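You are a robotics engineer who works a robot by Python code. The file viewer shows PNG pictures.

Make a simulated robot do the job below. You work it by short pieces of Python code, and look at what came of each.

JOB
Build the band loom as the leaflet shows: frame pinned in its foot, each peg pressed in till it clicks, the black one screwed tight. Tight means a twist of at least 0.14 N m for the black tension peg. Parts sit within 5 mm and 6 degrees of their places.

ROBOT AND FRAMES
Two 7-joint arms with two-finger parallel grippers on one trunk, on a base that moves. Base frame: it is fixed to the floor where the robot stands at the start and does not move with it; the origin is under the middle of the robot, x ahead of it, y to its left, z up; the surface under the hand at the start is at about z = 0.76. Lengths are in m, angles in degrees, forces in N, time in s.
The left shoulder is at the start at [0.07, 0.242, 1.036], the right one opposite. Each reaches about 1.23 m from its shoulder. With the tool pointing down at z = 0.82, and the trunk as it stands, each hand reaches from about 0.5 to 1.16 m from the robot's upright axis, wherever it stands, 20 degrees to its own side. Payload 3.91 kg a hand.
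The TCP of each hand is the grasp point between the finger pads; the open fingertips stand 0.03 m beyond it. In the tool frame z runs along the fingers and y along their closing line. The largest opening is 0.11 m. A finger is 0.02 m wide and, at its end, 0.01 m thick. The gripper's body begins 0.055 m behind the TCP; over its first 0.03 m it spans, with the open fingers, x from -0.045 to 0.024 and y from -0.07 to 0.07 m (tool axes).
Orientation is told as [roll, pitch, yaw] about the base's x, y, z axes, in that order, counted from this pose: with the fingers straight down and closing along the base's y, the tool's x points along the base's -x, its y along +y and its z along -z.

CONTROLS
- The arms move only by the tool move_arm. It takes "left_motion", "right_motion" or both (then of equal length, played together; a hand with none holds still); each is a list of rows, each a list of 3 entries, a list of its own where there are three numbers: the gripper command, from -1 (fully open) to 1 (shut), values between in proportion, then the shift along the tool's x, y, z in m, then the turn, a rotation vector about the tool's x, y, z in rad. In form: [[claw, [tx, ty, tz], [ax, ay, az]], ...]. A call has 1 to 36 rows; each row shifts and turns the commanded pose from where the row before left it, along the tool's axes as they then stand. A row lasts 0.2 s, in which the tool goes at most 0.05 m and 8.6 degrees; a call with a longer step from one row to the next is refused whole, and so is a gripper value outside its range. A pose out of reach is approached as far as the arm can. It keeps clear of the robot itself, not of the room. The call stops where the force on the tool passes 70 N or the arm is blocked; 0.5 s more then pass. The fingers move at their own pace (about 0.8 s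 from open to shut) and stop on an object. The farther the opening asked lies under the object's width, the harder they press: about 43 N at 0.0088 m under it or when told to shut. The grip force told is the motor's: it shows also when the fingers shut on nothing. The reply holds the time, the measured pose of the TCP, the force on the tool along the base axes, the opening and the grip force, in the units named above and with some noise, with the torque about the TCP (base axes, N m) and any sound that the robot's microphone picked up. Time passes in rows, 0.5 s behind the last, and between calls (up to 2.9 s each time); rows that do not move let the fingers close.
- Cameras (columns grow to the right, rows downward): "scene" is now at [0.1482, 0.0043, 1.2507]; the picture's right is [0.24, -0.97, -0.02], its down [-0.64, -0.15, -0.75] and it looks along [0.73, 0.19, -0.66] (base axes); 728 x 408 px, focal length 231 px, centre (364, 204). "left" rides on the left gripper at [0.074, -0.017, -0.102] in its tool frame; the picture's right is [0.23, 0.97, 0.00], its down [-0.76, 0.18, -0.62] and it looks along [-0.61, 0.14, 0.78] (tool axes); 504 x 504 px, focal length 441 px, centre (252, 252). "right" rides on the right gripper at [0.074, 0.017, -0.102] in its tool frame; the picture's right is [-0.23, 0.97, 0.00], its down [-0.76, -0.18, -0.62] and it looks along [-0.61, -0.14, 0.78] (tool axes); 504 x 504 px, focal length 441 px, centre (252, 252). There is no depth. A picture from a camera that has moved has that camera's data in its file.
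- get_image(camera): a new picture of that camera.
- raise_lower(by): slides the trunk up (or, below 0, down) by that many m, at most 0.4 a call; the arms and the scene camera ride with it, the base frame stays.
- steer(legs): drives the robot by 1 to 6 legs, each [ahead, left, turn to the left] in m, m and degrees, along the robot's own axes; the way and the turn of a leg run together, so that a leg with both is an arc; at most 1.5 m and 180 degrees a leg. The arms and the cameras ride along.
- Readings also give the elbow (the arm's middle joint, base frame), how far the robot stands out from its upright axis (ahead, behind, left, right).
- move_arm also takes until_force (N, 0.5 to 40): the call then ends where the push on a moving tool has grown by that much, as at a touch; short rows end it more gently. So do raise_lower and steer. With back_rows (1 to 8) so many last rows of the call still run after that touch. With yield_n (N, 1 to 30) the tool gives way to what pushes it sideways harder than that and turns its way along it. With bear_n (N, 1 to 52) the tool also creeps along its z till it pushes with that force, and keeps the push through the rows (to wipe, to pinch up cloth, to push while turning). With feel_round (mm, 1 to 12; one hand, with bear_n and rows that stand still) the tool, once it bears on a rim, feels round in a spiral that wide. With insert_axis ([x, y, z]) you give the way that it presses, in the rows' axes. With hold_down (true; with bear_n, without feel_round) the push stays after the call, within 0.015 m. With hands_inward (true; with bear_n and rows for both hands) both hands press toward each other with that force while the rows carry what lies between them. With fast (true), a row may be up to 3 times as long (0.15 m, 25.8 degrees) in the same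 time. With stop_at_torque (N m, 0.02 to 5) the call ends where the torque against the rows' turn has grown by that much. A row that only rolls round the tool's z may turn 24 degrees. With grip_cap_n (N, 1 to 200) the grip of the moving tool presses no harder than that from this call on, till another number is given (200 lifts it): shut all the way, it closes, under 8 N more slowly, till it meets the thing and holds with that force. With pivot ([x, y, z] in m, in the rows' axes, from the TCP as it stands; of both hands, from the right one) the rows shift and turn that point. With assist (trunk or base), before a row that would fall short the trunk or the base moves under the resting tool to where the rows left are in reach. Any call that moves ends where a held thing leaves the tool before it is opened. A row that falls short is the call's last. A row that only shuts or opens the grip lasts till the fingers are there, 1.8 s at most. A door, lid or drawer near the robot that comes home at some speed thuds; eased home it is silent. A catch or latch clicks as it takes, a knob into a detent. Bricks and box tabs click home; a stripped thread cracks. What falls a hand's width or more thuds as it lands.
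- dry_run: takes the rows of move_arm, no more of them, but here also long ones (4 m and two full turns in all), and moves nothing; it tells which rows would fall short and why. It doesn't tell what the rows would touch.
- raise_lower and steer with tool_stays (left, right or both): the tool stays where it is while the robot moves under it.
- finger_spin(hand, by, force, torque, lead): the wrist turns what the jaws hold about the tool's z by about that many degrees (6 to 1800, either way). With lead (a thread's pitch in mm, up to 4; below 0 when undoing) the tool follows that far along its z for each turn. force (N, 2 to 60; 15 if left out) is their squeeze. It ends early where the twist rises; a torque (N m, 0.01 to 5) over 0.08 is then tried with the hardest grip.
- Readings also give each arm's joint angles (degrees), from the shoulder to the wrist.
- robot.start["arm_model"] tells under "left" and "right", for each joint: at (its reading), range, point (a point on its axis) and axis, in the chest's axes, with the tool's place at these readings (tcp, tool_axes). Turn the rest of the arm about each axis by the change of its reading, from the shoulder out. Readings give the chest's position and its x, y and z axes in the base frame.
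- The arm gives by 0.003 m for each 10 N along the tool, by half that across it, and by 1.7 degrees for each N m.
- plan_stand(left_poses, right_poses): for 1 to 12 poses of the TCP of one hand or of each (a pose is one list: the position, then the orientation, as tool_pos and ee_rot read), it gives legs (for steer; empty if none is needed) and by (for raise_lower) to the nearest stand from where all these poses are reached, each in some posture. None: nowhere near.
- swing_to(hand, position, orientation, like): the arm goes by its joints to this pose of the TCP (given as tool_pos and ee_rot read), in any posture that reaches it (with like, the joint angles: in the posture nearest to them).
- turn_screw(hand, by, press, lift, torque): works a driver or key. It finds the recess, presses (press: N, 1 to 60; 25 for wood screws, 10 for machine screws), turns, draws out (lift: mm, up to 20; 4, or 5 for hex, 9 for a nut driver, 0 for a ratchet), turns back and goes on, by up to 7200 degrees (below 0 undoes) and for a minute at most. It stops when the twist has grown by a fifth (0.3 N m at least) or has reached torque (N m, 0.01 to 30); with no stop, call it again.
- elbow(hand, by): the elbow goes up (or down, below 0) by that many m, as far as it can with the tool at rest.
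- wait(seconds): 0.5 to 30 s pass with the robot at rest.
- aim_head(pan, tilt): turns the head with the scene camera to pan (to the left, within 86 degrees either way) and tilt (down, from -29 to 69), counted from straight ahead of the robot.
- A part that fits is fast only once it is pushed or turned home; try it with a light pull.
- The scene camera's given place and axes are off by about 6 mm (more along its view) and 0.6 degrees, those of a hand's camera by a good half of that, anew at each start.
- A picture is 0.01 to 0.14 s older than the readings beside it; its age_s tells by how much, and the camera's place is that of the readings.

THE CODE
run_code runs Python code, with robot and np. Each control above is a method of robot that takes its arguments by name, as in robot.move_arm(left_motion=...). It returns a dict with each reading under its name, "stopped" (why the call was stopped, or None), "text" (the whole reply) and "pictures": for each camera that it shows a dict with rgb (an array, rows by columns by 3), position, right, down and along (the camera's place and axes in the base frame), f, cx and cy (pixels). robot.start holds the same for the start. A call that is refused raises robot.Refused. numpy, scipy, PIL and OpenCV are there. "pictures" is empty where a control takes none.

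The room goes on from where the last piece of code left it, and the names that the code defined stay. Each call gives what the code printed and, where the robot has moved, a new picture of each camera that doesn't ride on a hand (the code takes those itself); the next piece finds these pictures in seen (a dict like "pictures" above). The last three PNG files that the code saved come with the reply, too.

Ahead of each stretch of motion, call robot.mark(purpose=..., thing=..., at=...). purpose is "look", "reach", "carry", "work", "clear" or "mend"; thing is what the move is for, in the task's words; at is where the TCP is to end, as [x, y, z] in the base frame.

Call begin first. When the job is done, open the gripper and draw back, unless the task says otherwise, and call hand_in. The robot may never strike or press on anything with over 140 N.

Request:
begin()

```text
The code runs in /workdir/runs/start0.
time: 0.0
left_tool_pos: [0.798, 0.3538, 1.0861]
left_ee_rot: [0.2, 0.0, 0.0]
left_force: [0.3, 0.4, 0.9]
left_wrist_torque: [-0.01, -0.01, -0.01]
left_gripper_width: 0.1102
left_finger_force: 0.0
left_joint angles: [91.4, 51.8, -65.4, 93.6, 92.9, -114.8, 42.7]
left_elbow: [0.432, 0.6455, 1.0589]
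right_tool_pos: [0.715, -0.2148, 1.1166]
right_ee_rot: [0.0, 0.0, 0.0]
right_force: [-0.2, -0.4, 0.0]
right_wrist_torque: [0.01, 0.0, -0.04]
right_gripper_width: 0.1101
right_finger_force: 0.1
right_joint angles: [96.2, 43.4, -66.6, 105.0, -78.4, 115.7, -115.0]
right_elbow: [0.4795, -0.589, 1.0915]
trunk travel left (down, up): [-0.481, 0.459]
robot x, y, heading: [0.0005, -0.0028, -0.2]
stands out: [0.866, 0.27, 0.727, 0.698]
chest position: [0.0109, -0.0146, 1.0366]
chest axes: [[1.0, 0.0001, -0.0096], [0.0, 0.9999, 0.0135], [0.0096, -0.0135, 0.9999]]
head pan, tilt: [13.7, 40.9]
at 0 s; pictures: scene
```

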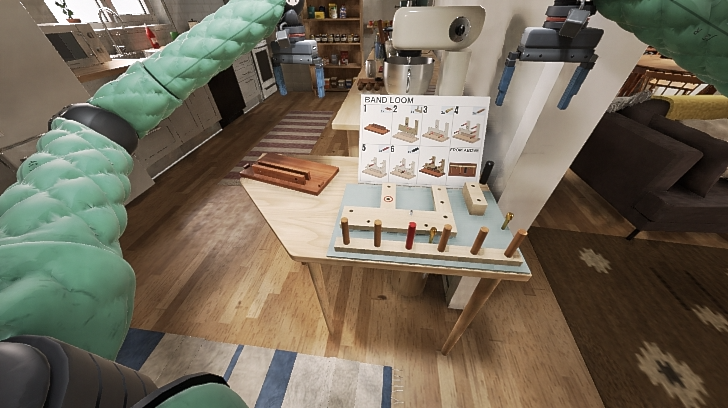

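```python
from PIL import Image
import cv2, json
print(robot.start.keys())
print(robot.start['arm_model'])
def save(p,name,scale=1,crop=None):
    a=p['rgb'] if isinstance(p,dict) else p
    im=Image.fromarray(np.asarray(a).astype(np.uint8))
    if crop: im=im.crop(crop)
    if scale!=1: im=im.resize((int(im.width*scale),int(im.height*scale)),Image.LANCZOS)
    im.save(name)
r=robot.get_image(camera='scene'); print(r.keys()); S0=r['pictures']['scene']
print({k:v for k,v in S0.items() if k!='rgb'})
L0=robot.get_image(camera='left')['pictures']['left']
R0=robot.get_image(camera='right')['pictures']['right']
save(S0,'s.png',4,(230,80,550,300))
save(L0,'l.png',2);save(R0,'r.png',2)
```

```text
dict_keys(['stopped', 'text', 'time', 'left_tool_pos', 'left_ee_rot', 'left_force', 'left_wrist_torque', 'left_gripper_width', 'left_finger_force', 'left_joint angles', 'left_elbow', 'right_tool_pos', 'right_ee_rot', 'right_force', 'right_wrist_torque', 'right_gripper_width', 'right_finger_force', 'right_joint angles', 'right_elbow', 'trunk travel left (down, up)', 'robot x, y, heading', 'stands out', 'chest position', 'chest axes', 'head pan, tilt', 'pictures', 'arm_model'])
{'left': {'at': [91.44, 51.79, -65.4, 93.56, 92.85, -114.79, 42.66], 'range': [[-66.0, 170.0], [-23.0, 147.0], [-147.0, 147.0], [2.0, 144.0], [-164.0, 164.0], [-115.0, 115.0], [-172.0, 172.0]], 'point': [[0.0601, 0.1698, -0.0029], [0.0601, 0.2564, -0.0041], [0.1604, 0.3839, -0.0023], [0.4205, 0.6608, 0.0184], [0.5504, 0.5921, 0.0912], [0.7743, 0.3869, 0.2429], [0.7753, 0.3856, 0.1879]], 'axis': [[-0.0001, -0.9999, 0.0135], [-0.0347, 0.0135, 0.9993], [-0.6183, -0.7859, -0.0109], [0.3584, -0.2696, -0.8938], [-0.6597, 0.6043, -0.4468], [-0.6775, -0.7355, 0.0058], [-0.0185, 0.0249, 0.9995]], 'slides': [False, False,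 False, False, False, False, False], 'tcp': [0.7778, 0.3822, 0.053], 'tool_axes': [[-0.9998, -0.0004, -0.0185], [0.0001, 0.9997, -0.0249], [0.0185, -0.0249, -0.9995]]}, 'right': {'at': [96.23, 43.4, -66.63, 104.96, -78.4, 115.72, -115.05], 'range': [[-66.0, 170.0], [-23.0, 147.0], [-147.0, 147.0], [2.0, 144.0], [-164.0, 164.0], [-115.0, 115.0], [-172.0, 172.0]], 'point': [[0.0601, -0.1419, 0.0013], [0.0601, -0.2286, 0.0024], [0.1771, -0.3398, 0.0178], [0.4718, -0.5745, 0.0709], [0.5629, -0.4605, 0.1456], [0.6897, -0.1796, 0.2879], [0.6908, -0.1811, 0.233]], 'axis': [[-0.0001, -0.9999, 0.0135], [0.1181, -0.0134, -0.9929], [0.7215, -0.6859, 0.095], [-0.379, -0.2763, 0.8832], [0.3737, 0.8274, 0.4192], [-0.9055, 0.4234, -0.0285], [0.019, -0.0266, -0.9995]], 'slides': [False, False, False, False, False, False, False], 'tcp': [0.6933, -0.1847, 0.098], 'tool_axes': [[-0.9998, 0.0001, -0.019], [0.0006, 0.9996, -0.0266], [0.019, -0.0266, -0.9995]]}}
dict_keys(['stopped', 'text', 'taken', 'pictures'])
{'position': array([0.1482, 0.0043, 1.2507]), 'right': array([ 0.2375, -0.9713, -0.0153]), 'down': array([-0.6426, -0.1453, -0.7523]), 'along': array([ 0.7285,  0.1886, -0.6586]), 'f': 231.0, 'cx': 364.0, 'cy': 204.0, 'age_s': 0.033}
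at 0 s; pictures: s.png, l.png, r.png
```

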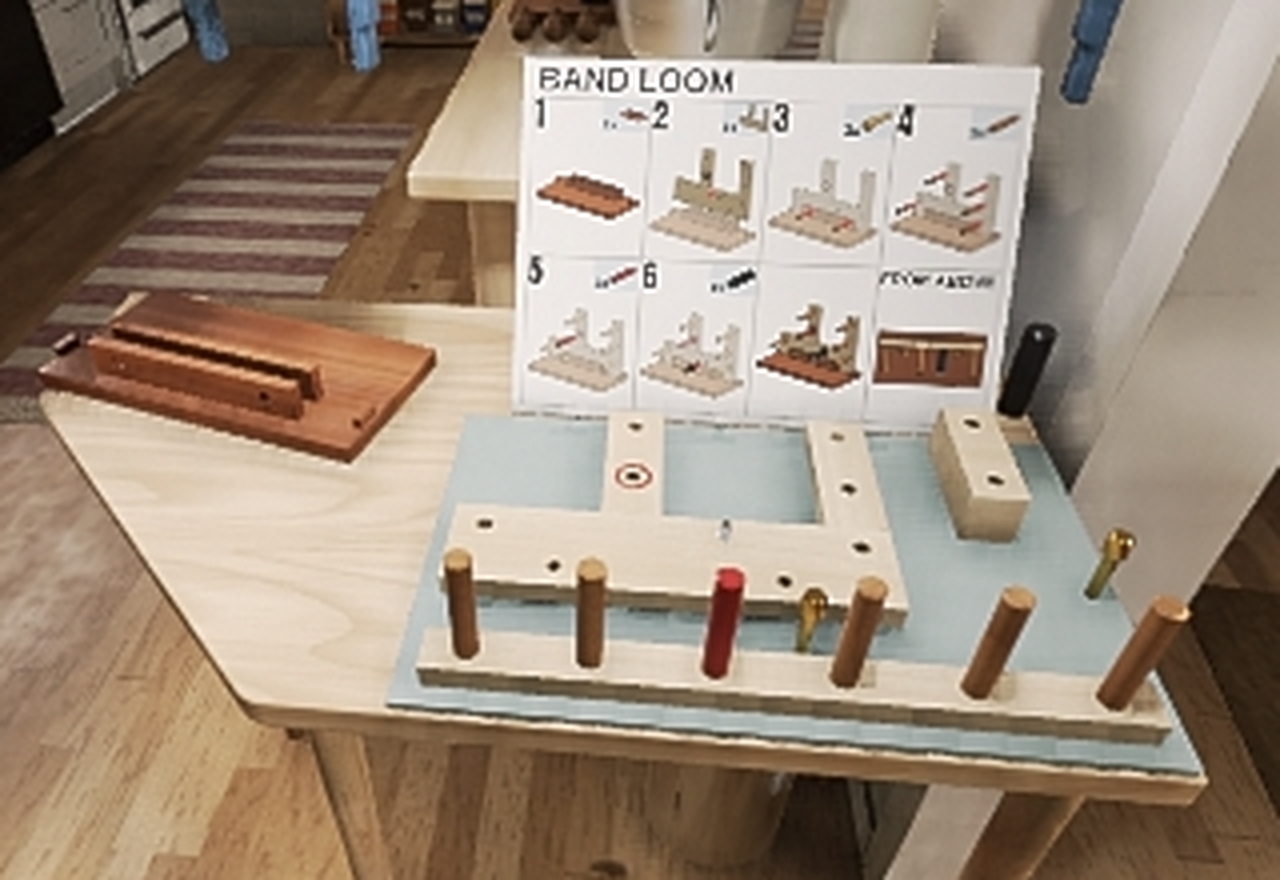

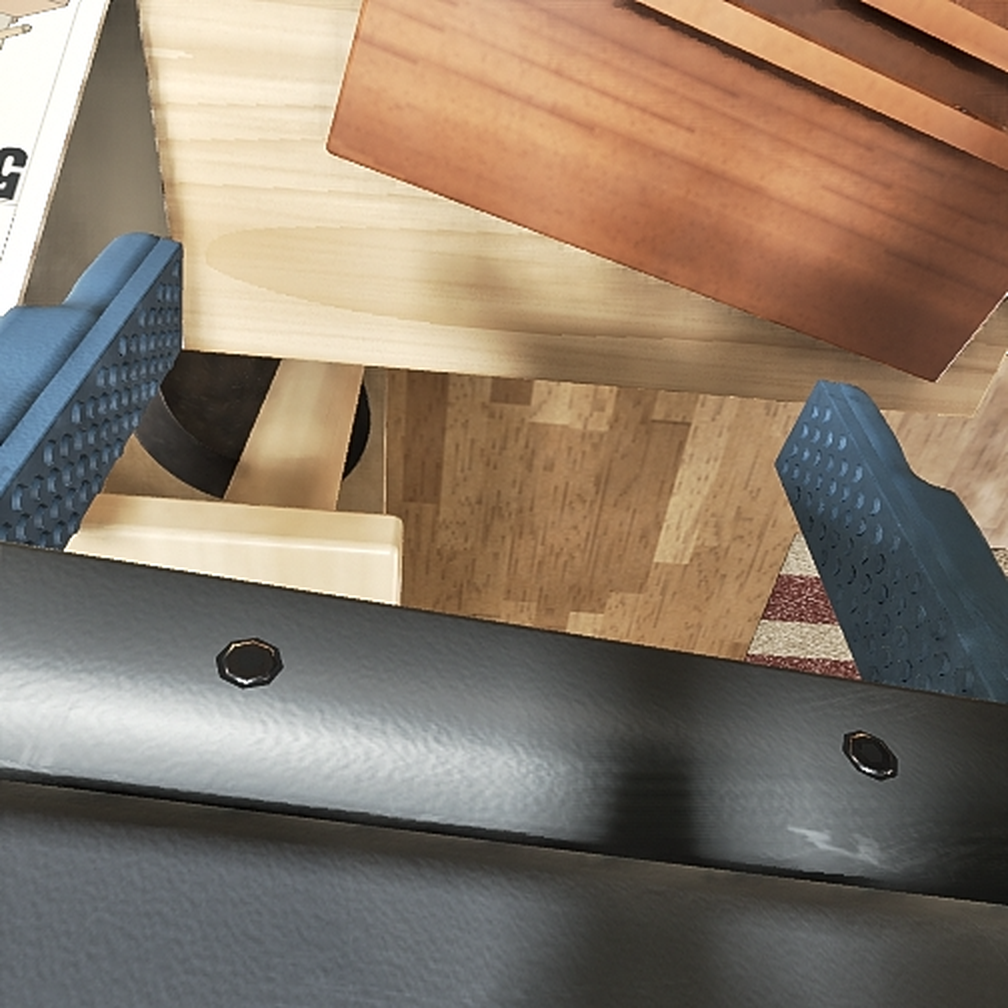

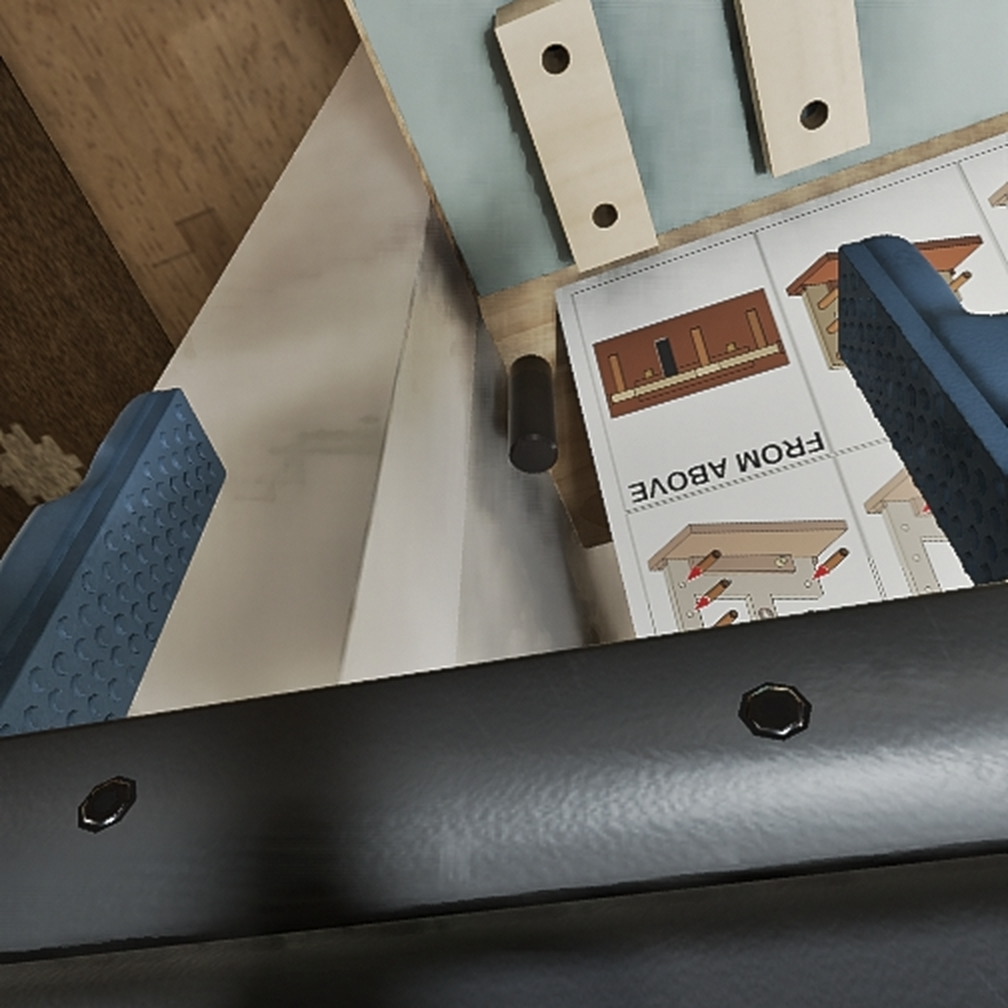

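```python
from scipy.spatial.transform import Rotation as Rot
def grab(cam,n=1):
    ps=[robot.get_image(camera=cam)['pictures'][cam] for _ in range(n)]
    p=dict(ps[-1]); p['rgb']=np.mean([q['rgb'].astype(float) for q in ps],0)
    for k in ['position','right','down','along']: p[k]=np.mean([q[k] for q in ps],0)
    return p
def ray(p,u,v):
    d=np.array(p['along'])+np.array(p['right'])*(u-p['cx'])/p['f']+np.array(p['down'])*(v-p['cy'])/p['f']
    return np.array(p['position']),d/np.linalg.norm(d)
def onz(p,u,v,z):
    o,d=ray(p,u,v); return o+d*(z-o[2])/d[2]
def proj(p,X):
    d=np.asarray(X)-p['position']; 
    return np.stack([p['cx']+p['f']*(d@p['right'])/(d@p['along']),p['cy']+p['f']*(d@p['down'])/(d@p['along'])],-1)
np.set_printoptions(precision=4,suppress=True)
S0=grab('scene',12)
save(S0,'s1.png',10,(352,88,496,192))
save(S0,'s2.png',7,(320,150,540,290))
save(S0,'s3.png',10,(232,140,352,210))
for n,(u,v) in dict(footA=(42,385),footB=(350,460),footC=(436,362),tabFL=(250,705),tabFR=(1205,780),matBL=(465,417),matBR=(1040,445),black=(1012,415),pin1=(803,650),pin2=(1092,596),rackL=(420,685),rackR=(1163,743),frameBR=(905,625),tabL=(42,400),tabBL=(130,293)).items():
    print(n,onz(S0,230+u/4,80+v/4,0.76))
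```

```text
footA [0.7429 0.6398 0.76  ]
footB [0.7012 0.3097 0.76  ]
footC [0.8612 0.2863 0.76  ]
tabFL [0.4517 0.2761 0.76  ]
tabFR [ 0.5311 -0.3003  0.76  ]
matBL [0.7813 0.2324 0.76  ]
matBR [ 0.8492 -0.2571  0.76  ]
black [ 0.8895 -0.24    0.76  ]
pin1 [ 0.5777 -0.0681  0.76  ]
pin2 [ 0.6734 -0.2653  0.76  ]
rackL [0.4916 0.1743 0.76  ]
rackR [ 0.5531 -0.283   0.76  ]
frameBR [ 0.6159 -0.1357  0.76  ]
tabL [0.7212 0.6242 0.76  ]
tabBL [0.92   0.6571 0.76  ]
at 0 s; pictures: s1.png, s2.png, s3.png
```

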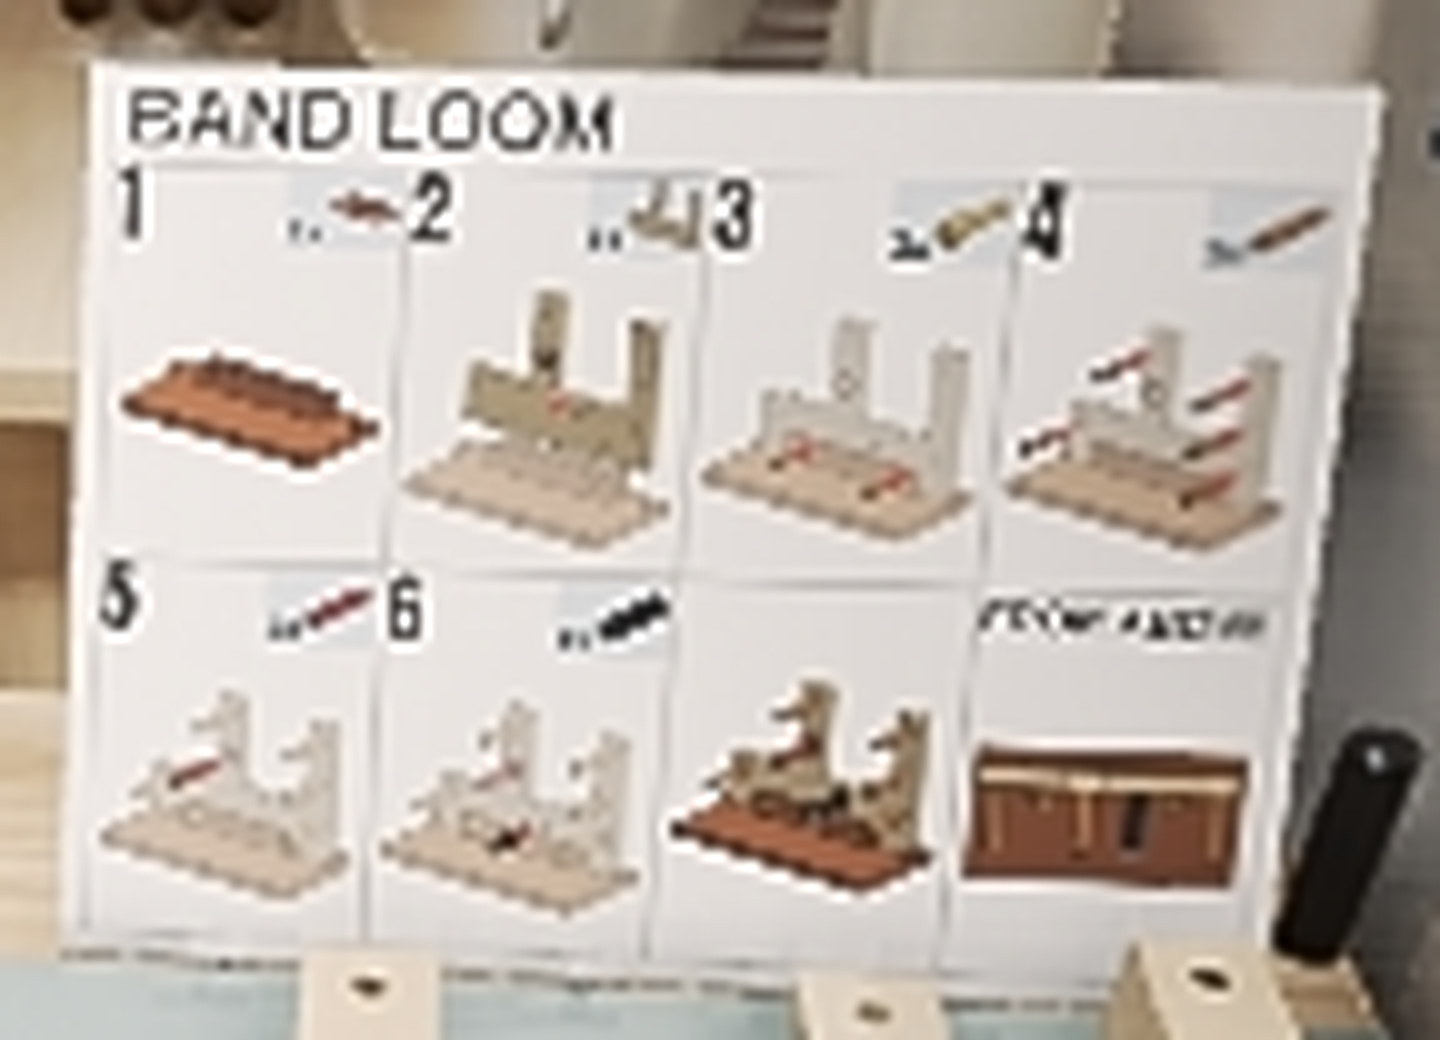

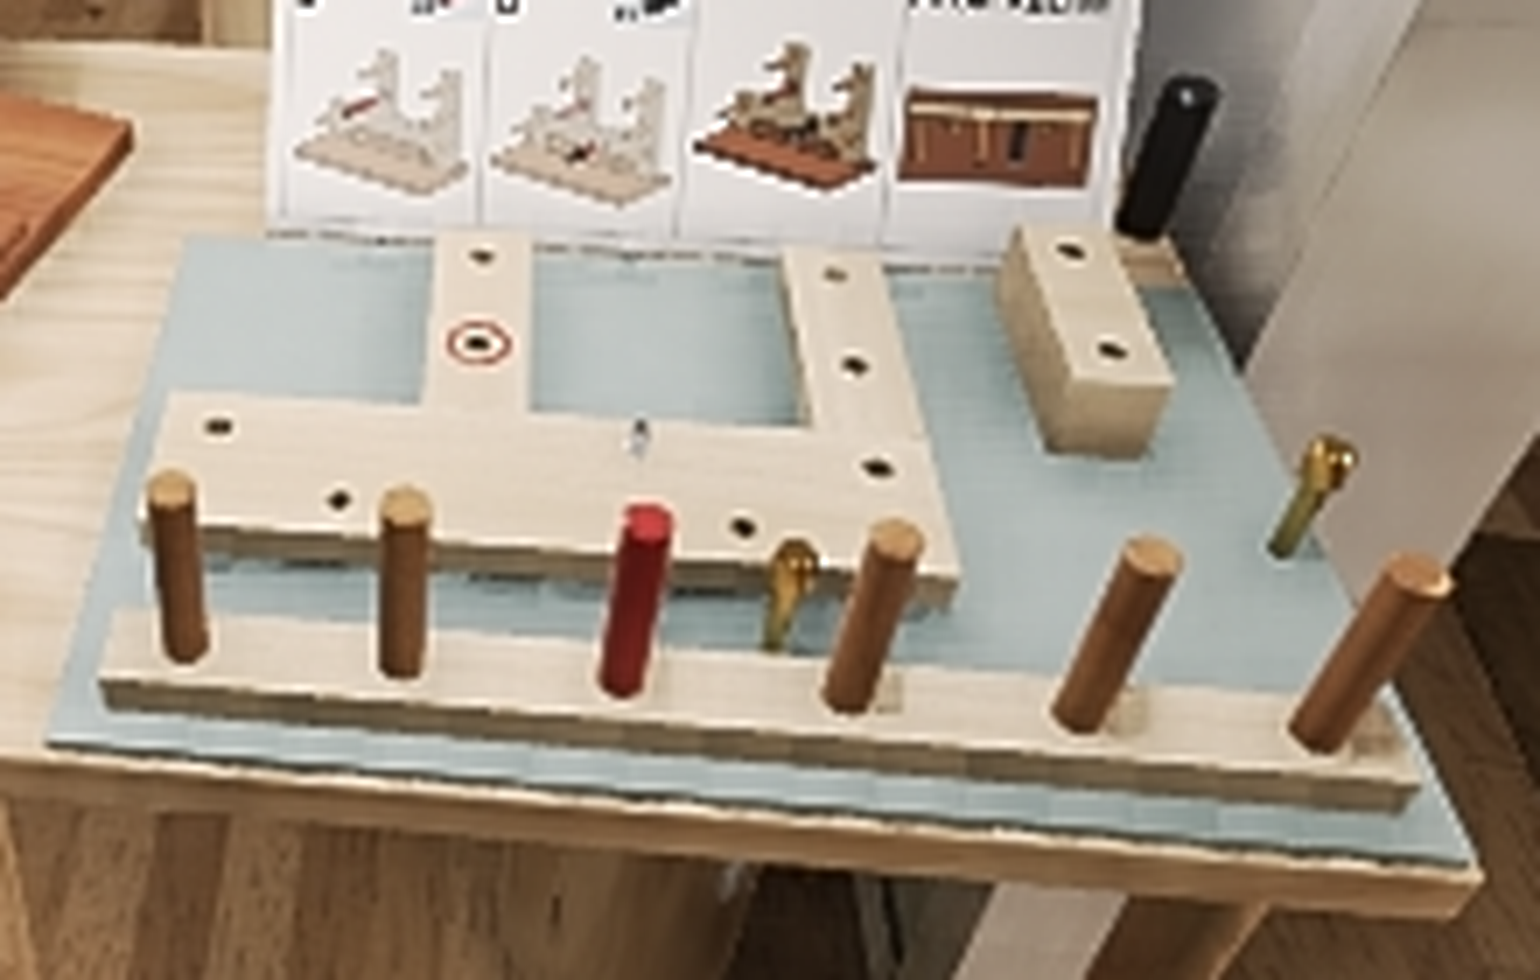

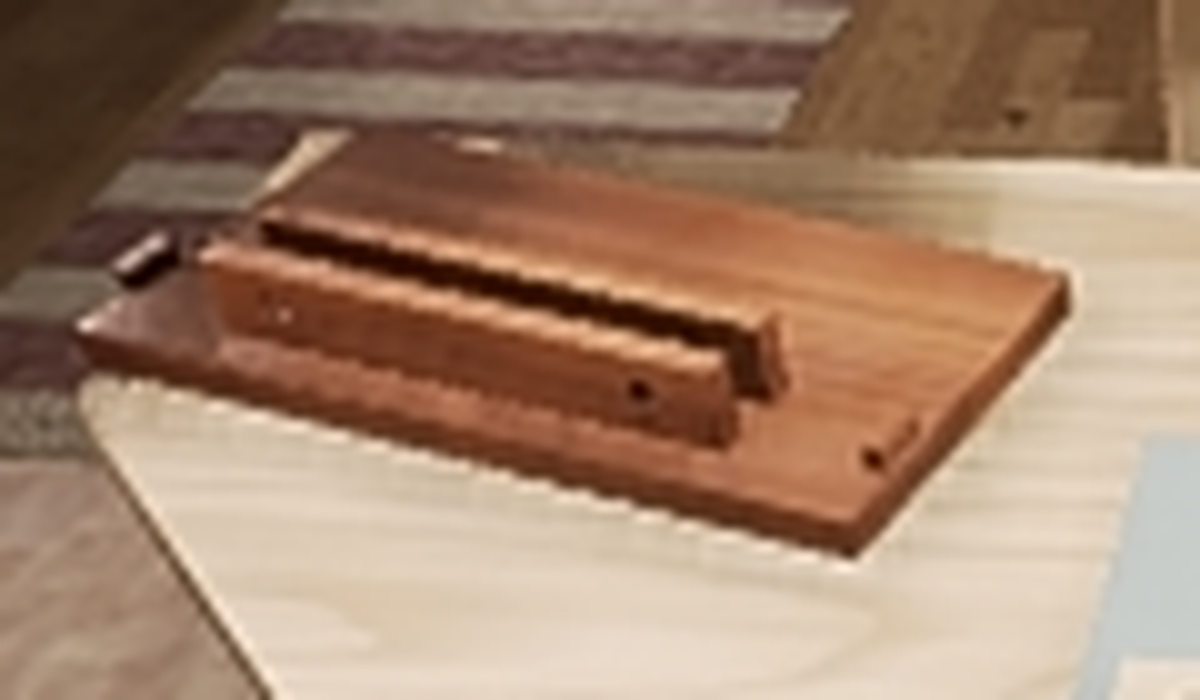

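```python
L0=grab('left',6);R0=grab('right',6)
def tri(obs):
    A=np.zeros((3,3));b=np.zeros(3)
    for p,u,v in obs:
        o,d=ray(p,u,v);M=np.eye(3)-np.outer(d,d);A+=M;b+=M@o
    X=np.linalg.solve(A,b)
    return X,[np.round(proj(p,X)-[u,v],1) for p,u,v in obs]
s2=lambda u,v:(S0,320+u/7,150+v/7)
s3=lambda u,v:(S0,232+u/10,140+v/10)
s1=lambda u,v:(S0,352+u/10,88+v/10)
r_=lambda u,v:(R0,u/2,v/2)
l_=lambda u,v:(L0,u/2,v/2)
for n,o in dict(blkH1=[s2(1112,350),r_(555,59)],blkH2=[s2(1071,250),r_(605,215)],holeC=[s2(835,273),r_(814,114)],matBR=[s2(1190,282),r_(479,297)],blackTop=[s2(1192,90),r_(535,452)],leafBR=[s2(1100,278),r_(556,289)],leafMid=[s1(1295,600),r_(626,511)],leafX=[s1(975,590),r_(833,455)],frTR=[s2(880,253),r_(775,176)],frTL=[s2(783,250),r_(871,144)],footC=[s3(1068,272),l_(327,149)],footD=[s3(358,130),l_(935,381)],tabBL=[s3(305,132),l_(975,413)]).items():
    print(n,*tri(o))
print({k:v for k,v in R0.items() if k!='rgb'})
print({k:v for k,v in L0.items() if k!='rgb'})
save(S0,'s.png',4,(420,0,728,330))
a=Image.fromarray(R0['rgb'].astype(np.uint8)).crop((230,60,504,330)).rotate(180).resize((274*5,270*5),Image.LANCZOS);a.save('r.png')
```

```text
blkH1 [ 0.7303 -0.1944  0.8072] [array([0.2, 0.1]), array([0.8, 0.1])]
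blkH2 [ 0.802  -0.185   0.8061] [array([-0., -0.]), array([-0.1, -0.1])]
holeC [ 0.7831 -0.084   0.7906] [array([-0.1, -0.1]), array([-0.5, -0.2])]
matBR [ 0.8492 -0.2577  0.7634] [array([0.5, 0.2]), array([1.6, 0.2])]
blackTop [ 0.9095 -0.2429  0.8338] [array([-0.2, -0.1]), array([-0.5, -0.1])]
leafBR [ 0.8575 -0.2179  0.7543] [array([-0.2, -0.1]), array([-0.7, -0.2])]
leafMid [ 0.9226 -0.2021  0.8787] [array([-0.5, -0.3]), array([-1.8, -0.6])]
leafX [ 0.9135 -0.1006  0.8759] [array([-0.3, -0.3]), array([-1.3, -0.6])]
frTR [ 0.8075 -0.1037  0.7887] [array([-0.5, -0.4]), array([-2.1, -0.7])]
frTL [ 0.803  -0.0591  0.7871] [array([-0.6, -0.5]), array([-2.7, -0.9])]
footC [0.8638 0.2863 0.7735] [array([ 0.1, -0.1]), array([ 0.5, -0.2])]
footD [0.9137 0.6235 0.7682] [array([0.2, 0. ]), array([ 1., -0.])]
tabBL [0.9365 0.6702 0.7497] [array([0.1, 0. ]), array([0.6, 0. ])]
{'position': array([ 0.6413, -0.1966,  1.2191]), 'right': array([0.2279, 0.9737, 0.    ]), 'down': array([ 0.7612, -0.1782,  0.6236]), 'along': array([ 0.6071, -0.1421, -0.7817]), 'f': 440.9, 'cx': 252.0, 'cy': 252.0, 'age_s': 0.032}
{'position': array([0.7253, 0.3352, 1.1872]), 'right': array([-0.2266,  0.974 ,  0.0022]), 'down': array([0.7613, 0.1757, 0.6241]), 'along': array([ 0.6075,  0.1431, -0.7813]), 'f': 440.9, 'cx': 252.0, 'cy': 252.0, 'age_s': 0.048}
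at 0 s; pictures: s.png, r.png
```

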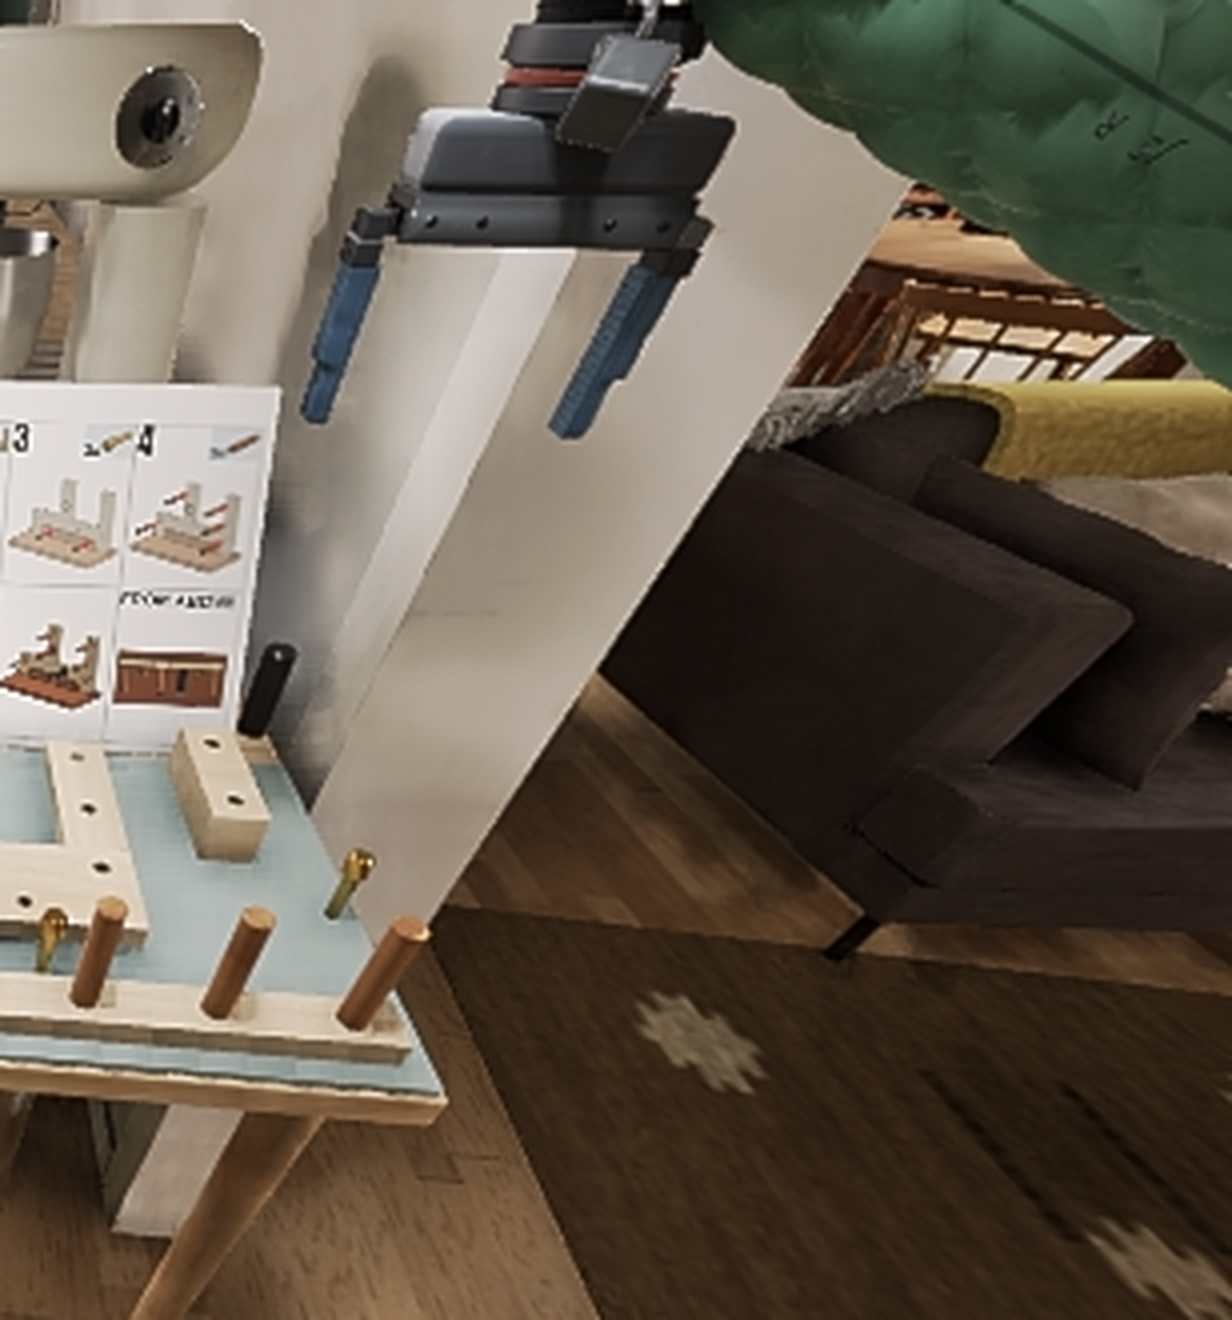

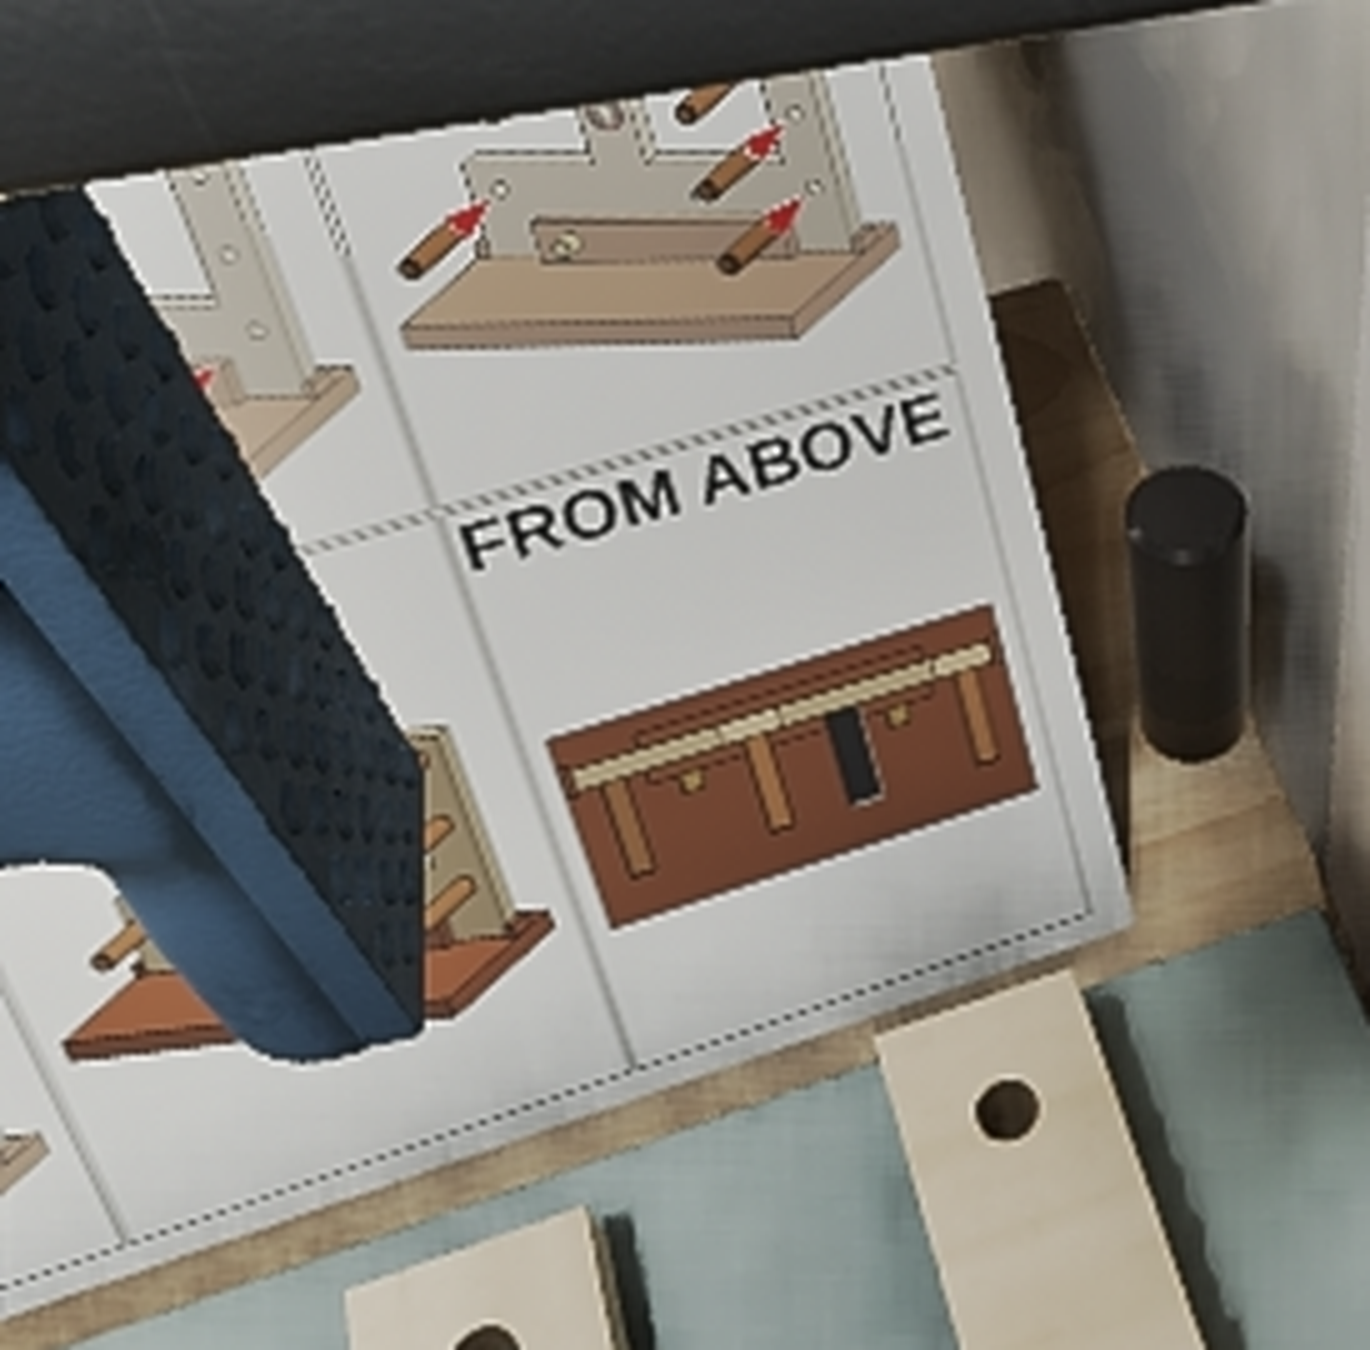

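```python
print('wall floor',onz(S0,448.3,308,0),onz(S0,420+168/4,1237/4,0),onz(S0,420+100/4,1105/4,0))
# vertical edges of wall: intersect azimuths from scene and right cams
def az(p,u,v):
    o,d=ray(p,u,v);return o[:2],d[:2]/np.linalg.norm(d[:2])
def isect(a,b):
    t=np.linalg.solve(np.c_[a[1],-b[1]],b[0]-a[0]);return a[0]+t[0]*a[1]
sw=lambda u,v:(S0,420+u/4,v/4)
print('edge right',isect(az(*sw(700,510)),az(*r_(260,210))))
print('edge mid',isect(az(*sw(480,455)),az(*r_(465,550))))
print('edge left',isect(az(*sw(440,420)),az(*r_(362,550))))
for n,(u,v) in dict(A=(219,426),B=(482,256),R=(478,343),C=(835,273),D=(854,365),E=(878,468),P1=(339,499),P2=(742,527),stud=(638,452),BL=(140,516),BR=(960,577),railTL=(170,393),mL=(421,405),mR=(529,411),mTL=(436,233),mTR=(533,235),rL=(811,430),rTL=(783,250),rTR=(880,253)).items():
    print(n,onz(*s2(u,v),0.785))
for n,(u,v,u2,v2) in dict(p1=(172,487,186,650),p2=(406,505,402,665),red=(648,522,621,685),p4=(897,540,845,700),p5=(1154,557,1078,718),p6=(1422,575,1315,738)).items():
    print(n,onz(*s2(u,v),0.85),onz(*s2(u2,v2),0.78))
for n,(u,v) in dict(A=(80,328),B=(853,522),C=(1068,272),D=(358,130)).items(): print('foot',n,onz(*s3(u,v),0.773))
for n,(u,v) in dict(a=(203,255),b=(722,362),c=(775,318),d=(268,207)).items(): print('cheek',n,onz(*s3(u,v),0.805))
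for n,(u,v) in dict(C=(327,149),D=(935,381),e=(363,0),f=(1007,272)).items(): print('footL',n,onz(*l_(u,v),0.773))
for n,(u,v) in dict(a=(185,349),b=(975,413)).items(): print('tabL',n,onz(*l_(u,v),0.758))
def ortho(p,z,x0=0.4,x1=1.1,y0=-0.4,y1=0.75,s=1200):
    ys=y1-np.arange(int((y1-y0)*s))/s; xs=x1-np.arange(int((x1-x0)*s))/s
    Y,X=np.meshgrid(ys,xs);P=np.stack([X,Y,np.full_like(X,z)],-1);uv=proj(p,P).astype(np.float32)-0.5
    im=cv2.remap(p['rgb'].astype(np.uint8),uv[...,0],uv[...,1],cv2.INTER_CUBIC)
    for x in np.arange(np.ceil(x0*10),x1*10)/10: cv2.line(im,(0,int((x1-x)*s)),(im.shape[1],int((x1-x)*s)),(0,0,255),1);cv2.putText(im,'%.1f'%x,(2,int((x1-x)*s)),0,0.5,(255,255,0))
    for y in np.arange(np.ceil(y0*10),y1*10)/10: cv2.line(im,(int((y1-y)*s),0),(int((y1-y)*s),im.shape[0]),(0,0,255),1);cv2.putText(im,'%.1f'%y,(int((y1-y)*s),14),0,0.5,(255,255,0))
    return im
save(ortho(S0,0.758),'o.png')
```

```text
wall floor [ 0.804  -0.2841  0.    ] [ 0.8139 -0.3552  0.    ] [ 0.9977 -0.2703  0.    ]
edge right [ 0.8216 -0.4153]
edge mid [ 0.5645 -0.1731]
edge left [ 0.5353 -0.1431]
A [0.625  0.1671 0.785 ]
B [0.7675 0.0776 0.785 ]
R [0.7032 0.0691 0.785 ]
C [ 0.7903 -0.0855  0.785 ]
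D [ 0.7245 -0.0936  0.785 ]
E [ 0.6605 -0.1025  0.785 ]
P1 [0.5942 0.1079 0.785 ]
P2 [ 0.6145 -0.0501  0.785 ]
stud [ 0.6483 -0.0066  0.785 ]
BL [0.5673 0.1832 0.785 ]
BR [ 0.6064 -0.1315  0.785 ]
railTL [0.6405 0.1937 0.785 ]
mL [0.6569 0.0863 0.785 ]
mR [0.6634 0.0407 0.785 ]
mTL [0.781  0.1024 0.785 ]
mTR [0.7896 0.0563 0.785 ]
rL [ 0.6777 -0.0758  0.785 ]
rTL [ 0.8034 -0.0615  0.785 ]
rTR [ 0.8109 -0.1062  0.785 ]
p1 [0.5247 0.1517 0.85  ] [0.5099 0.1469 0.78  ]
p2 [0.5343 0.0703 0.85  ] [0.5211 0.0674 0.78  ]
red [ 0.5447 -0.0114  0.85  ] [ 0.53   -0.0115  0.78  ]
p4 [ 0.5549 -0.0931  0.85  ] [ 0.5413 -0.09    0.78  ]
p5 [ 0.5659 -0.1751  0.85  ] [ 0.5517 -0.1696  0.78  ]
p6 [ 0.5768 -0.2581  0.85  ] [ 0.5613 -0.2484  0.78  ]
foot A [0.7469 0.6394 0.773 ]
foot B [0.7004 0.3081 0.773 ]
foot C [0.8642 0.2869 0.773 ]
foot D [0.9063 0.6186 0.773 ]
cheek a [0.7591 0.5828 0.805 ]
cheek b [0.7363 0.3658 0.805 ]
cheek c [0.7656 0.3592 0.805 ]
cheek d [0.7948 0.5788 0.805 ]
footL C [0.8642 0.2858 0.773 ]
footL D [0.9118 0.6192 0.773 ]
footL e [0.8012 0.2941 0.773 ]
footL f [0.8472 0.6214 0.773 ]
tabL a [0.9927 0.2196 0.758 ]
tabL b [0.9326 0.6631 0.758 ]
at 0 s; pictures: o.png
```

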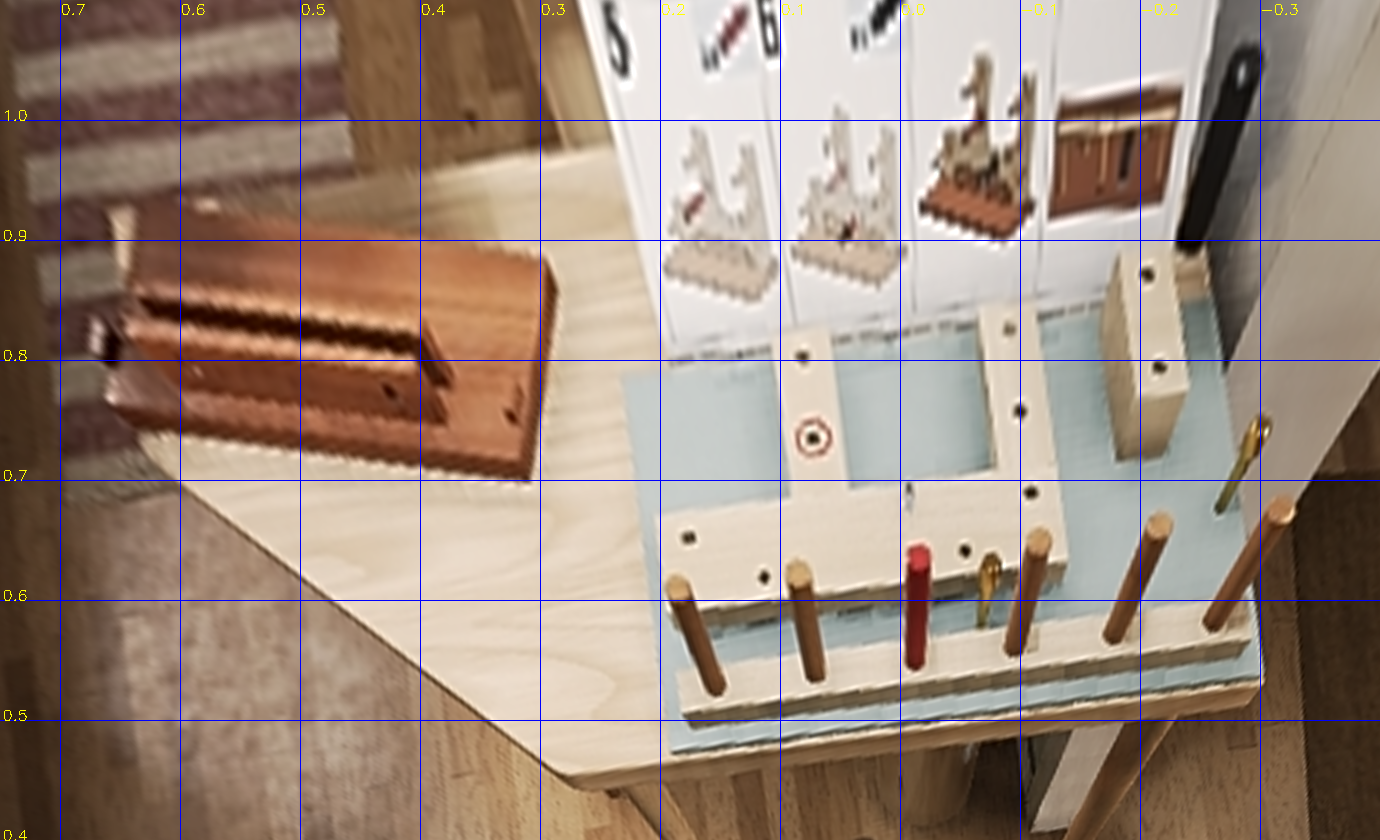

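```python
from scipy.interpolate import CubicSpline, PchipInterpolator
from scipy.spatial.transform import Slerp, RotationSpline
from scipy.optimize import least_squares
RZ0=np.diag([-1.,1,-1]); Z=np.array([0,0,1.])
def Rof(rpy): return Rot.from_euler('xyz',rpy,degrees=True).as_matrix()@RZ0
def rpy(R): return Rot.from_matrix(R@RZ0.T).as_euler('xyz',degrees=True)
def Rzx(z,x):
    z=np.array(z,float);z/=np.linalg.norm(z);x=np.array(x,float);x=x-z*(x@z);x/=np.linalg.norm(x);return np.c_[x,np.cross(z,x),z]
def hd(a): return np.array([np.cos(np.radians(a)),np.sin(np.radians(a)),0])
def gcmd(w): return float(np.clip(1-2*w/0.11,-1,1))
ST=dict(robot.start)
def meas(h,st=None):
    st=st or ST; return np.array(st[h+'_tool_pos'],float),Rof(st[h+'_ee_rot'])
CMD={h:[*meas(h),-1.0] for h in('left','right')}
def dense(h,wps,blend=0.04,start=None):
    p0,R0_,g0=start or CMD[h]
    P=[np.array(p0)];Rs=[R0_];G=[g0]
    for w in wps:
        P.append(np.array(w[0],float) if w[0] is not None else P[-1]);Rs.append(w[1] if w[1] is not None else Rs[-1]);G.append(w[2] if len(w)>2 and w[2] is not None else G[-1])
    L=[max(np.linalg.norm(P[i+1]-P[i]),Rot.from_matrix(Rs[i].T@Rs[i+1]).magnitude()/np.radians(8.6)*0.05,1e-4) for i in range(len(P)-1)]
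    s=np.r_[0,np.cumsum(L)];N=600;t=np.linspace(0,s[-1],N)
    p=np.stack([np.interp(t,s,np.array(P)[:,k]) for k in range(3)],1);g=np.interp(t,s,G)
    q=Slerp(s,Rot.from_matrix(Rs))(np.clip(t,0,s[-1])).as_quat()
    for i in range(1,N):
        if q[i]@q[i-1]<0:q[i]*=-1
    X=np.c_[p,q,g]
    k=min(int(blend/(s[-1]/N)),N//3)
    if len(wps)>1 and k>1:
        w=np.hanning(2*k+1);w/=w.sum()
        Xp=np.r_[2*X[0]-X[k:0:-1],X,2*X[-1]-X[-2:-k-2:-1]]
        X=np.stack([np.convolve(Xp[:,j],w,'valid') for j in range(8)],1)
    return X,s[-1]
def prof(n):
    v=np.minimum(1,np.minimum((np.arange(n)+1)/2.5,(n-np.arange(n))/3.0));return np.cumsum(v)/v.sum(),v.max()/v.sum()
def nrows(L,step):
    n=1
    while prof(n)[1]*L>step:n+=1
    return n
def sample(X,n):
    f=prof(n)[0]*(len(X)-1);Y=np.stack([np.interp(f,np.arange(len(X)),X[:,j]) for j in range(8)],1)
    return [(y[:3],Rot.from_quat(y[3:7]).as_matrix(),float(np.clip(y[7],-1,1))) for y in Y]
def torows(start,poses):
    p,R=start[:2];rows=[]
    for q,S,g in poses:
        rows.append([g,(R.T@(q-p)).tolist(),Rot.from_matrix(R.T@S).as_rotvec().tolist()]);p,R=q,S
    return rows
def plan(left=None,right=None,step=0.046,blend=0.04):
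    D={h:dense(h,w,blend) for h,w in(('left',left),('right',right)) if w}
    n=max(nrows(L,step) for X,L in D.values())
    return {h:sample(X,n) for h,(X,L) in D.items()}
def show(r,hs=('left','right')):
    print('t',r.get('time'),'stopped:',r.get('stopped'))
    for h in hs:
        print(' ',h,'pos',r[h+'_tool_pos'],'rot',r[h+'_ee_rot'],'F',r[h+'_force'],'T',r[h+'_wrist_torque'],'w',r[h+'_gripper_width'],'gf',r[h+'_finger_force'],'\n     q',r[h+'_joint angles'],'elb',r[h+'_elbow'])
    for k in r:
        if k not in robot.start and k!='pictures': print('  ',k,':',r[k])
LOG=[]
def upd(r):
    ST.update({k:v for k,v in r.items() if k!='pictures'});LOG.append({k:v for k,v in r.items() if k!='pictures'})
def sync(h): CMD[h][0],CMD[h][1]=meas(h)
def go(left=None,right=None,step=0.046,blend=0.04,dry=False,hold=0,quiet=False,**kw):
    P=plan(left,right,step,blend)
    for h in P:P[h]+= [P[h][-1]]*hold
    rows={h:torows(CMD[h],P[h]) for h in P};n=len(next(iter(rows.values())))
    if dry:
        if n>36:
            idx=np.unique(np.linspace(0,n-1,36).round().astype(int));rows={h:torows(CMD[h],[P[h][i] for i in idx]) for h in P}
        r=robot.dry_run(**{h+'_motion':rows[h] for h in rows});print(n,'rows;',r['text']);return P
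    for i in range(0,n,36):
        r=robot.move_arm(**{h+'_motion':rows[h][i:i+36] for h in rows},**kw);upd(r)
        for h in P: CMD[h]=list(P[h][min(i+36,n)-1])
        if r['stopped']:
            for h in P:sync(h)
            break
    if not quiet:show(r,list(P))
    return r
PICS={}
def snap(cam,name,n=4):
    p=grab(cam,n)
    if cam!='scene':p['tp'],p['tR']=meas(cam)
    p['cam']=cam;PICS[name]=p;return p
# kinematics
AM=robot.start['arm_model']
def fk(h,q,st=None,dz=0):
    st=st or ST;m=AM[h];R=np.eye(3);t=np.zeros(3);pts=[]
    for i in range(7):
        pt=R@np.array(m['point'][i])+t;ax=R@np.array(m['axis'][i]);pts.append(pt)
        Q=Rot.from_rotvec(ax/np.linalg.norm(ax)*np.radians(q[i]-m['at'][i])).as_matrix();R=Q@R;t=Q@(t-pt)+pt
    C=np.array(st['chest axes']).T;c=np.array(st['chest position'])+[0,0,dz]
    return C@(R@np.array(m['tcp'])+t)+c,C@R@np.array(m['tool_axes']).T,np.array(pts)@C.T+c
print(fk('left',ST['left_joint angles']))
def ik(h,p,R,q0,elbz=None,dz=0):
    lo,hi=np.array(AM[h]['range']).T
    def f(q):
        a,B,pts=fk(h,q,dz=dz);e=np.r_[(a-p)*1000,Rot.from_matrix(B.T@R).as_rotvec()*300,(q-q0)*0.003]
        return e if elbz is None else np.r_[e,(pts[3][2]-elbz)*10]
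    s=least_squares(f,np.clip(q0,lo+.1,hi-.1),bounds=(lo,hi));return s.x.round(0),round(float(np.linalg.norm(s.fun[:6])),1),fk(h,s.x,dz=dz)[2][3].round(2)
fy=-8.1
slot0=np.array([0.7675,0.4705,0])
Rl0=Rof([0,0,fy+90]);Rr0=Rof([0,0,7.3-180])
P=go(left=[(slot0+[0,0,0.92],Rl0,gcmd(0.075))],right=[([0.69,-0.08,1.03],Rof([0,0,-86]),gcmd(0.09)),([0.68,0.066,0.92],Rr0,gcmd(0.075))],dry=True)
n=hd(20);u=np.cross(n,Z);c=np.array([0.85,0.47,0.773])
q=np.array(ST['right_joint angles'])
for nm,p,R in [('a',[0.69,-0.08,1.03],Rof([0,0,-86])),('hover',[0.68,0.066,0.92],Rr0),('pick',[0.68,0.066,0.79],Rr0),('place',c-0.03*u+Z*0.095,Rzx(n,Z)),('A',c-0.136*u+Z*0.058-0.075*n,Rzx(n,Z)),('E',c+0.136*u+Z*0.058-0.075*n,Rzx(n,Z)),('C',c+0.136*u+Z*0.188-0.075*n,Rzx(n,Z)),('p1',[0.51,0.147,0.86],Rzx(-Z,hd(50))),('p6',[0.56,-0.25,0.86],Rzx(-Z,hd(50)))]:
    o=ik('right',np.array(p),R,q);q=o[0];print(nm,o)
```

```text
(array([0.7889, 0.3667, 1.0868]), array([[-1.    , -0.    ,  0.0077],
       [-0.0001,  0.9999, -0.0116],
       [-0.0077, -0.0116, -0.9999]]), array([[0.071 , 0.1552, 1.0354],
       [0.071 , 0.2418, 1.0354],
       [0.1713, 0.3693, 1.0379],
       [0.4315, 0.646 , 1.0596],
       [0.5621, 0.5763, 1.1302],
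       [0.7875, 0.3689, 1.2768],
       [0.7879, 0.3683, 1.2217]]))
24 rows; every row is in reach
a (array([ 94.,  36., -75., 109., -81., 106., -19.]), 0.0, array([ 0.53, -0.53,  1.08]))
hover (array([ 89.,  23., -81., 106., -88.,  99.,  76.]), 0.0, array([ 0.58, -0.42,  1.03]))
pick (array([ 82.,  23., -87., 106., -97.,  92.,  75.]), 0.0, array([ 0.58, -0.42,  0.97]))
place (array([ 103.,  -23., -124.,   68., -164.,   63.,  122.]), 22.1, array([ 0.55, -0.  ,  1.12]))
A (array([  97.,  -23., -114.,   75., -164.,   70.,  113.]), 70.1, array([ 0.55, -0.  ,  1.08]))
E (array([ 118.,  -23., -147.,   90., -164.,   69.,  154.]), 2.6, array([ 0.52, -0.01,  1.24]))
C (array([ 129.,  -19., -141.,   94., -160.,   63.,  151.]), 0.0, array([ 0.48, -0.04,  1.33]))
p1 (array([ 108.,   13., -105.,  120.,  -79.,   72.,   53.]), 0.0, array([ 0.58, -0.33,  1.2 ]))
p6 (array([ 112.,   60., -113.,  132.,  -85.,   80.,   19.]), 0.0, array([ 0.35, -0.7 ,  1.13]))
at 0 s; pictures: scene
```

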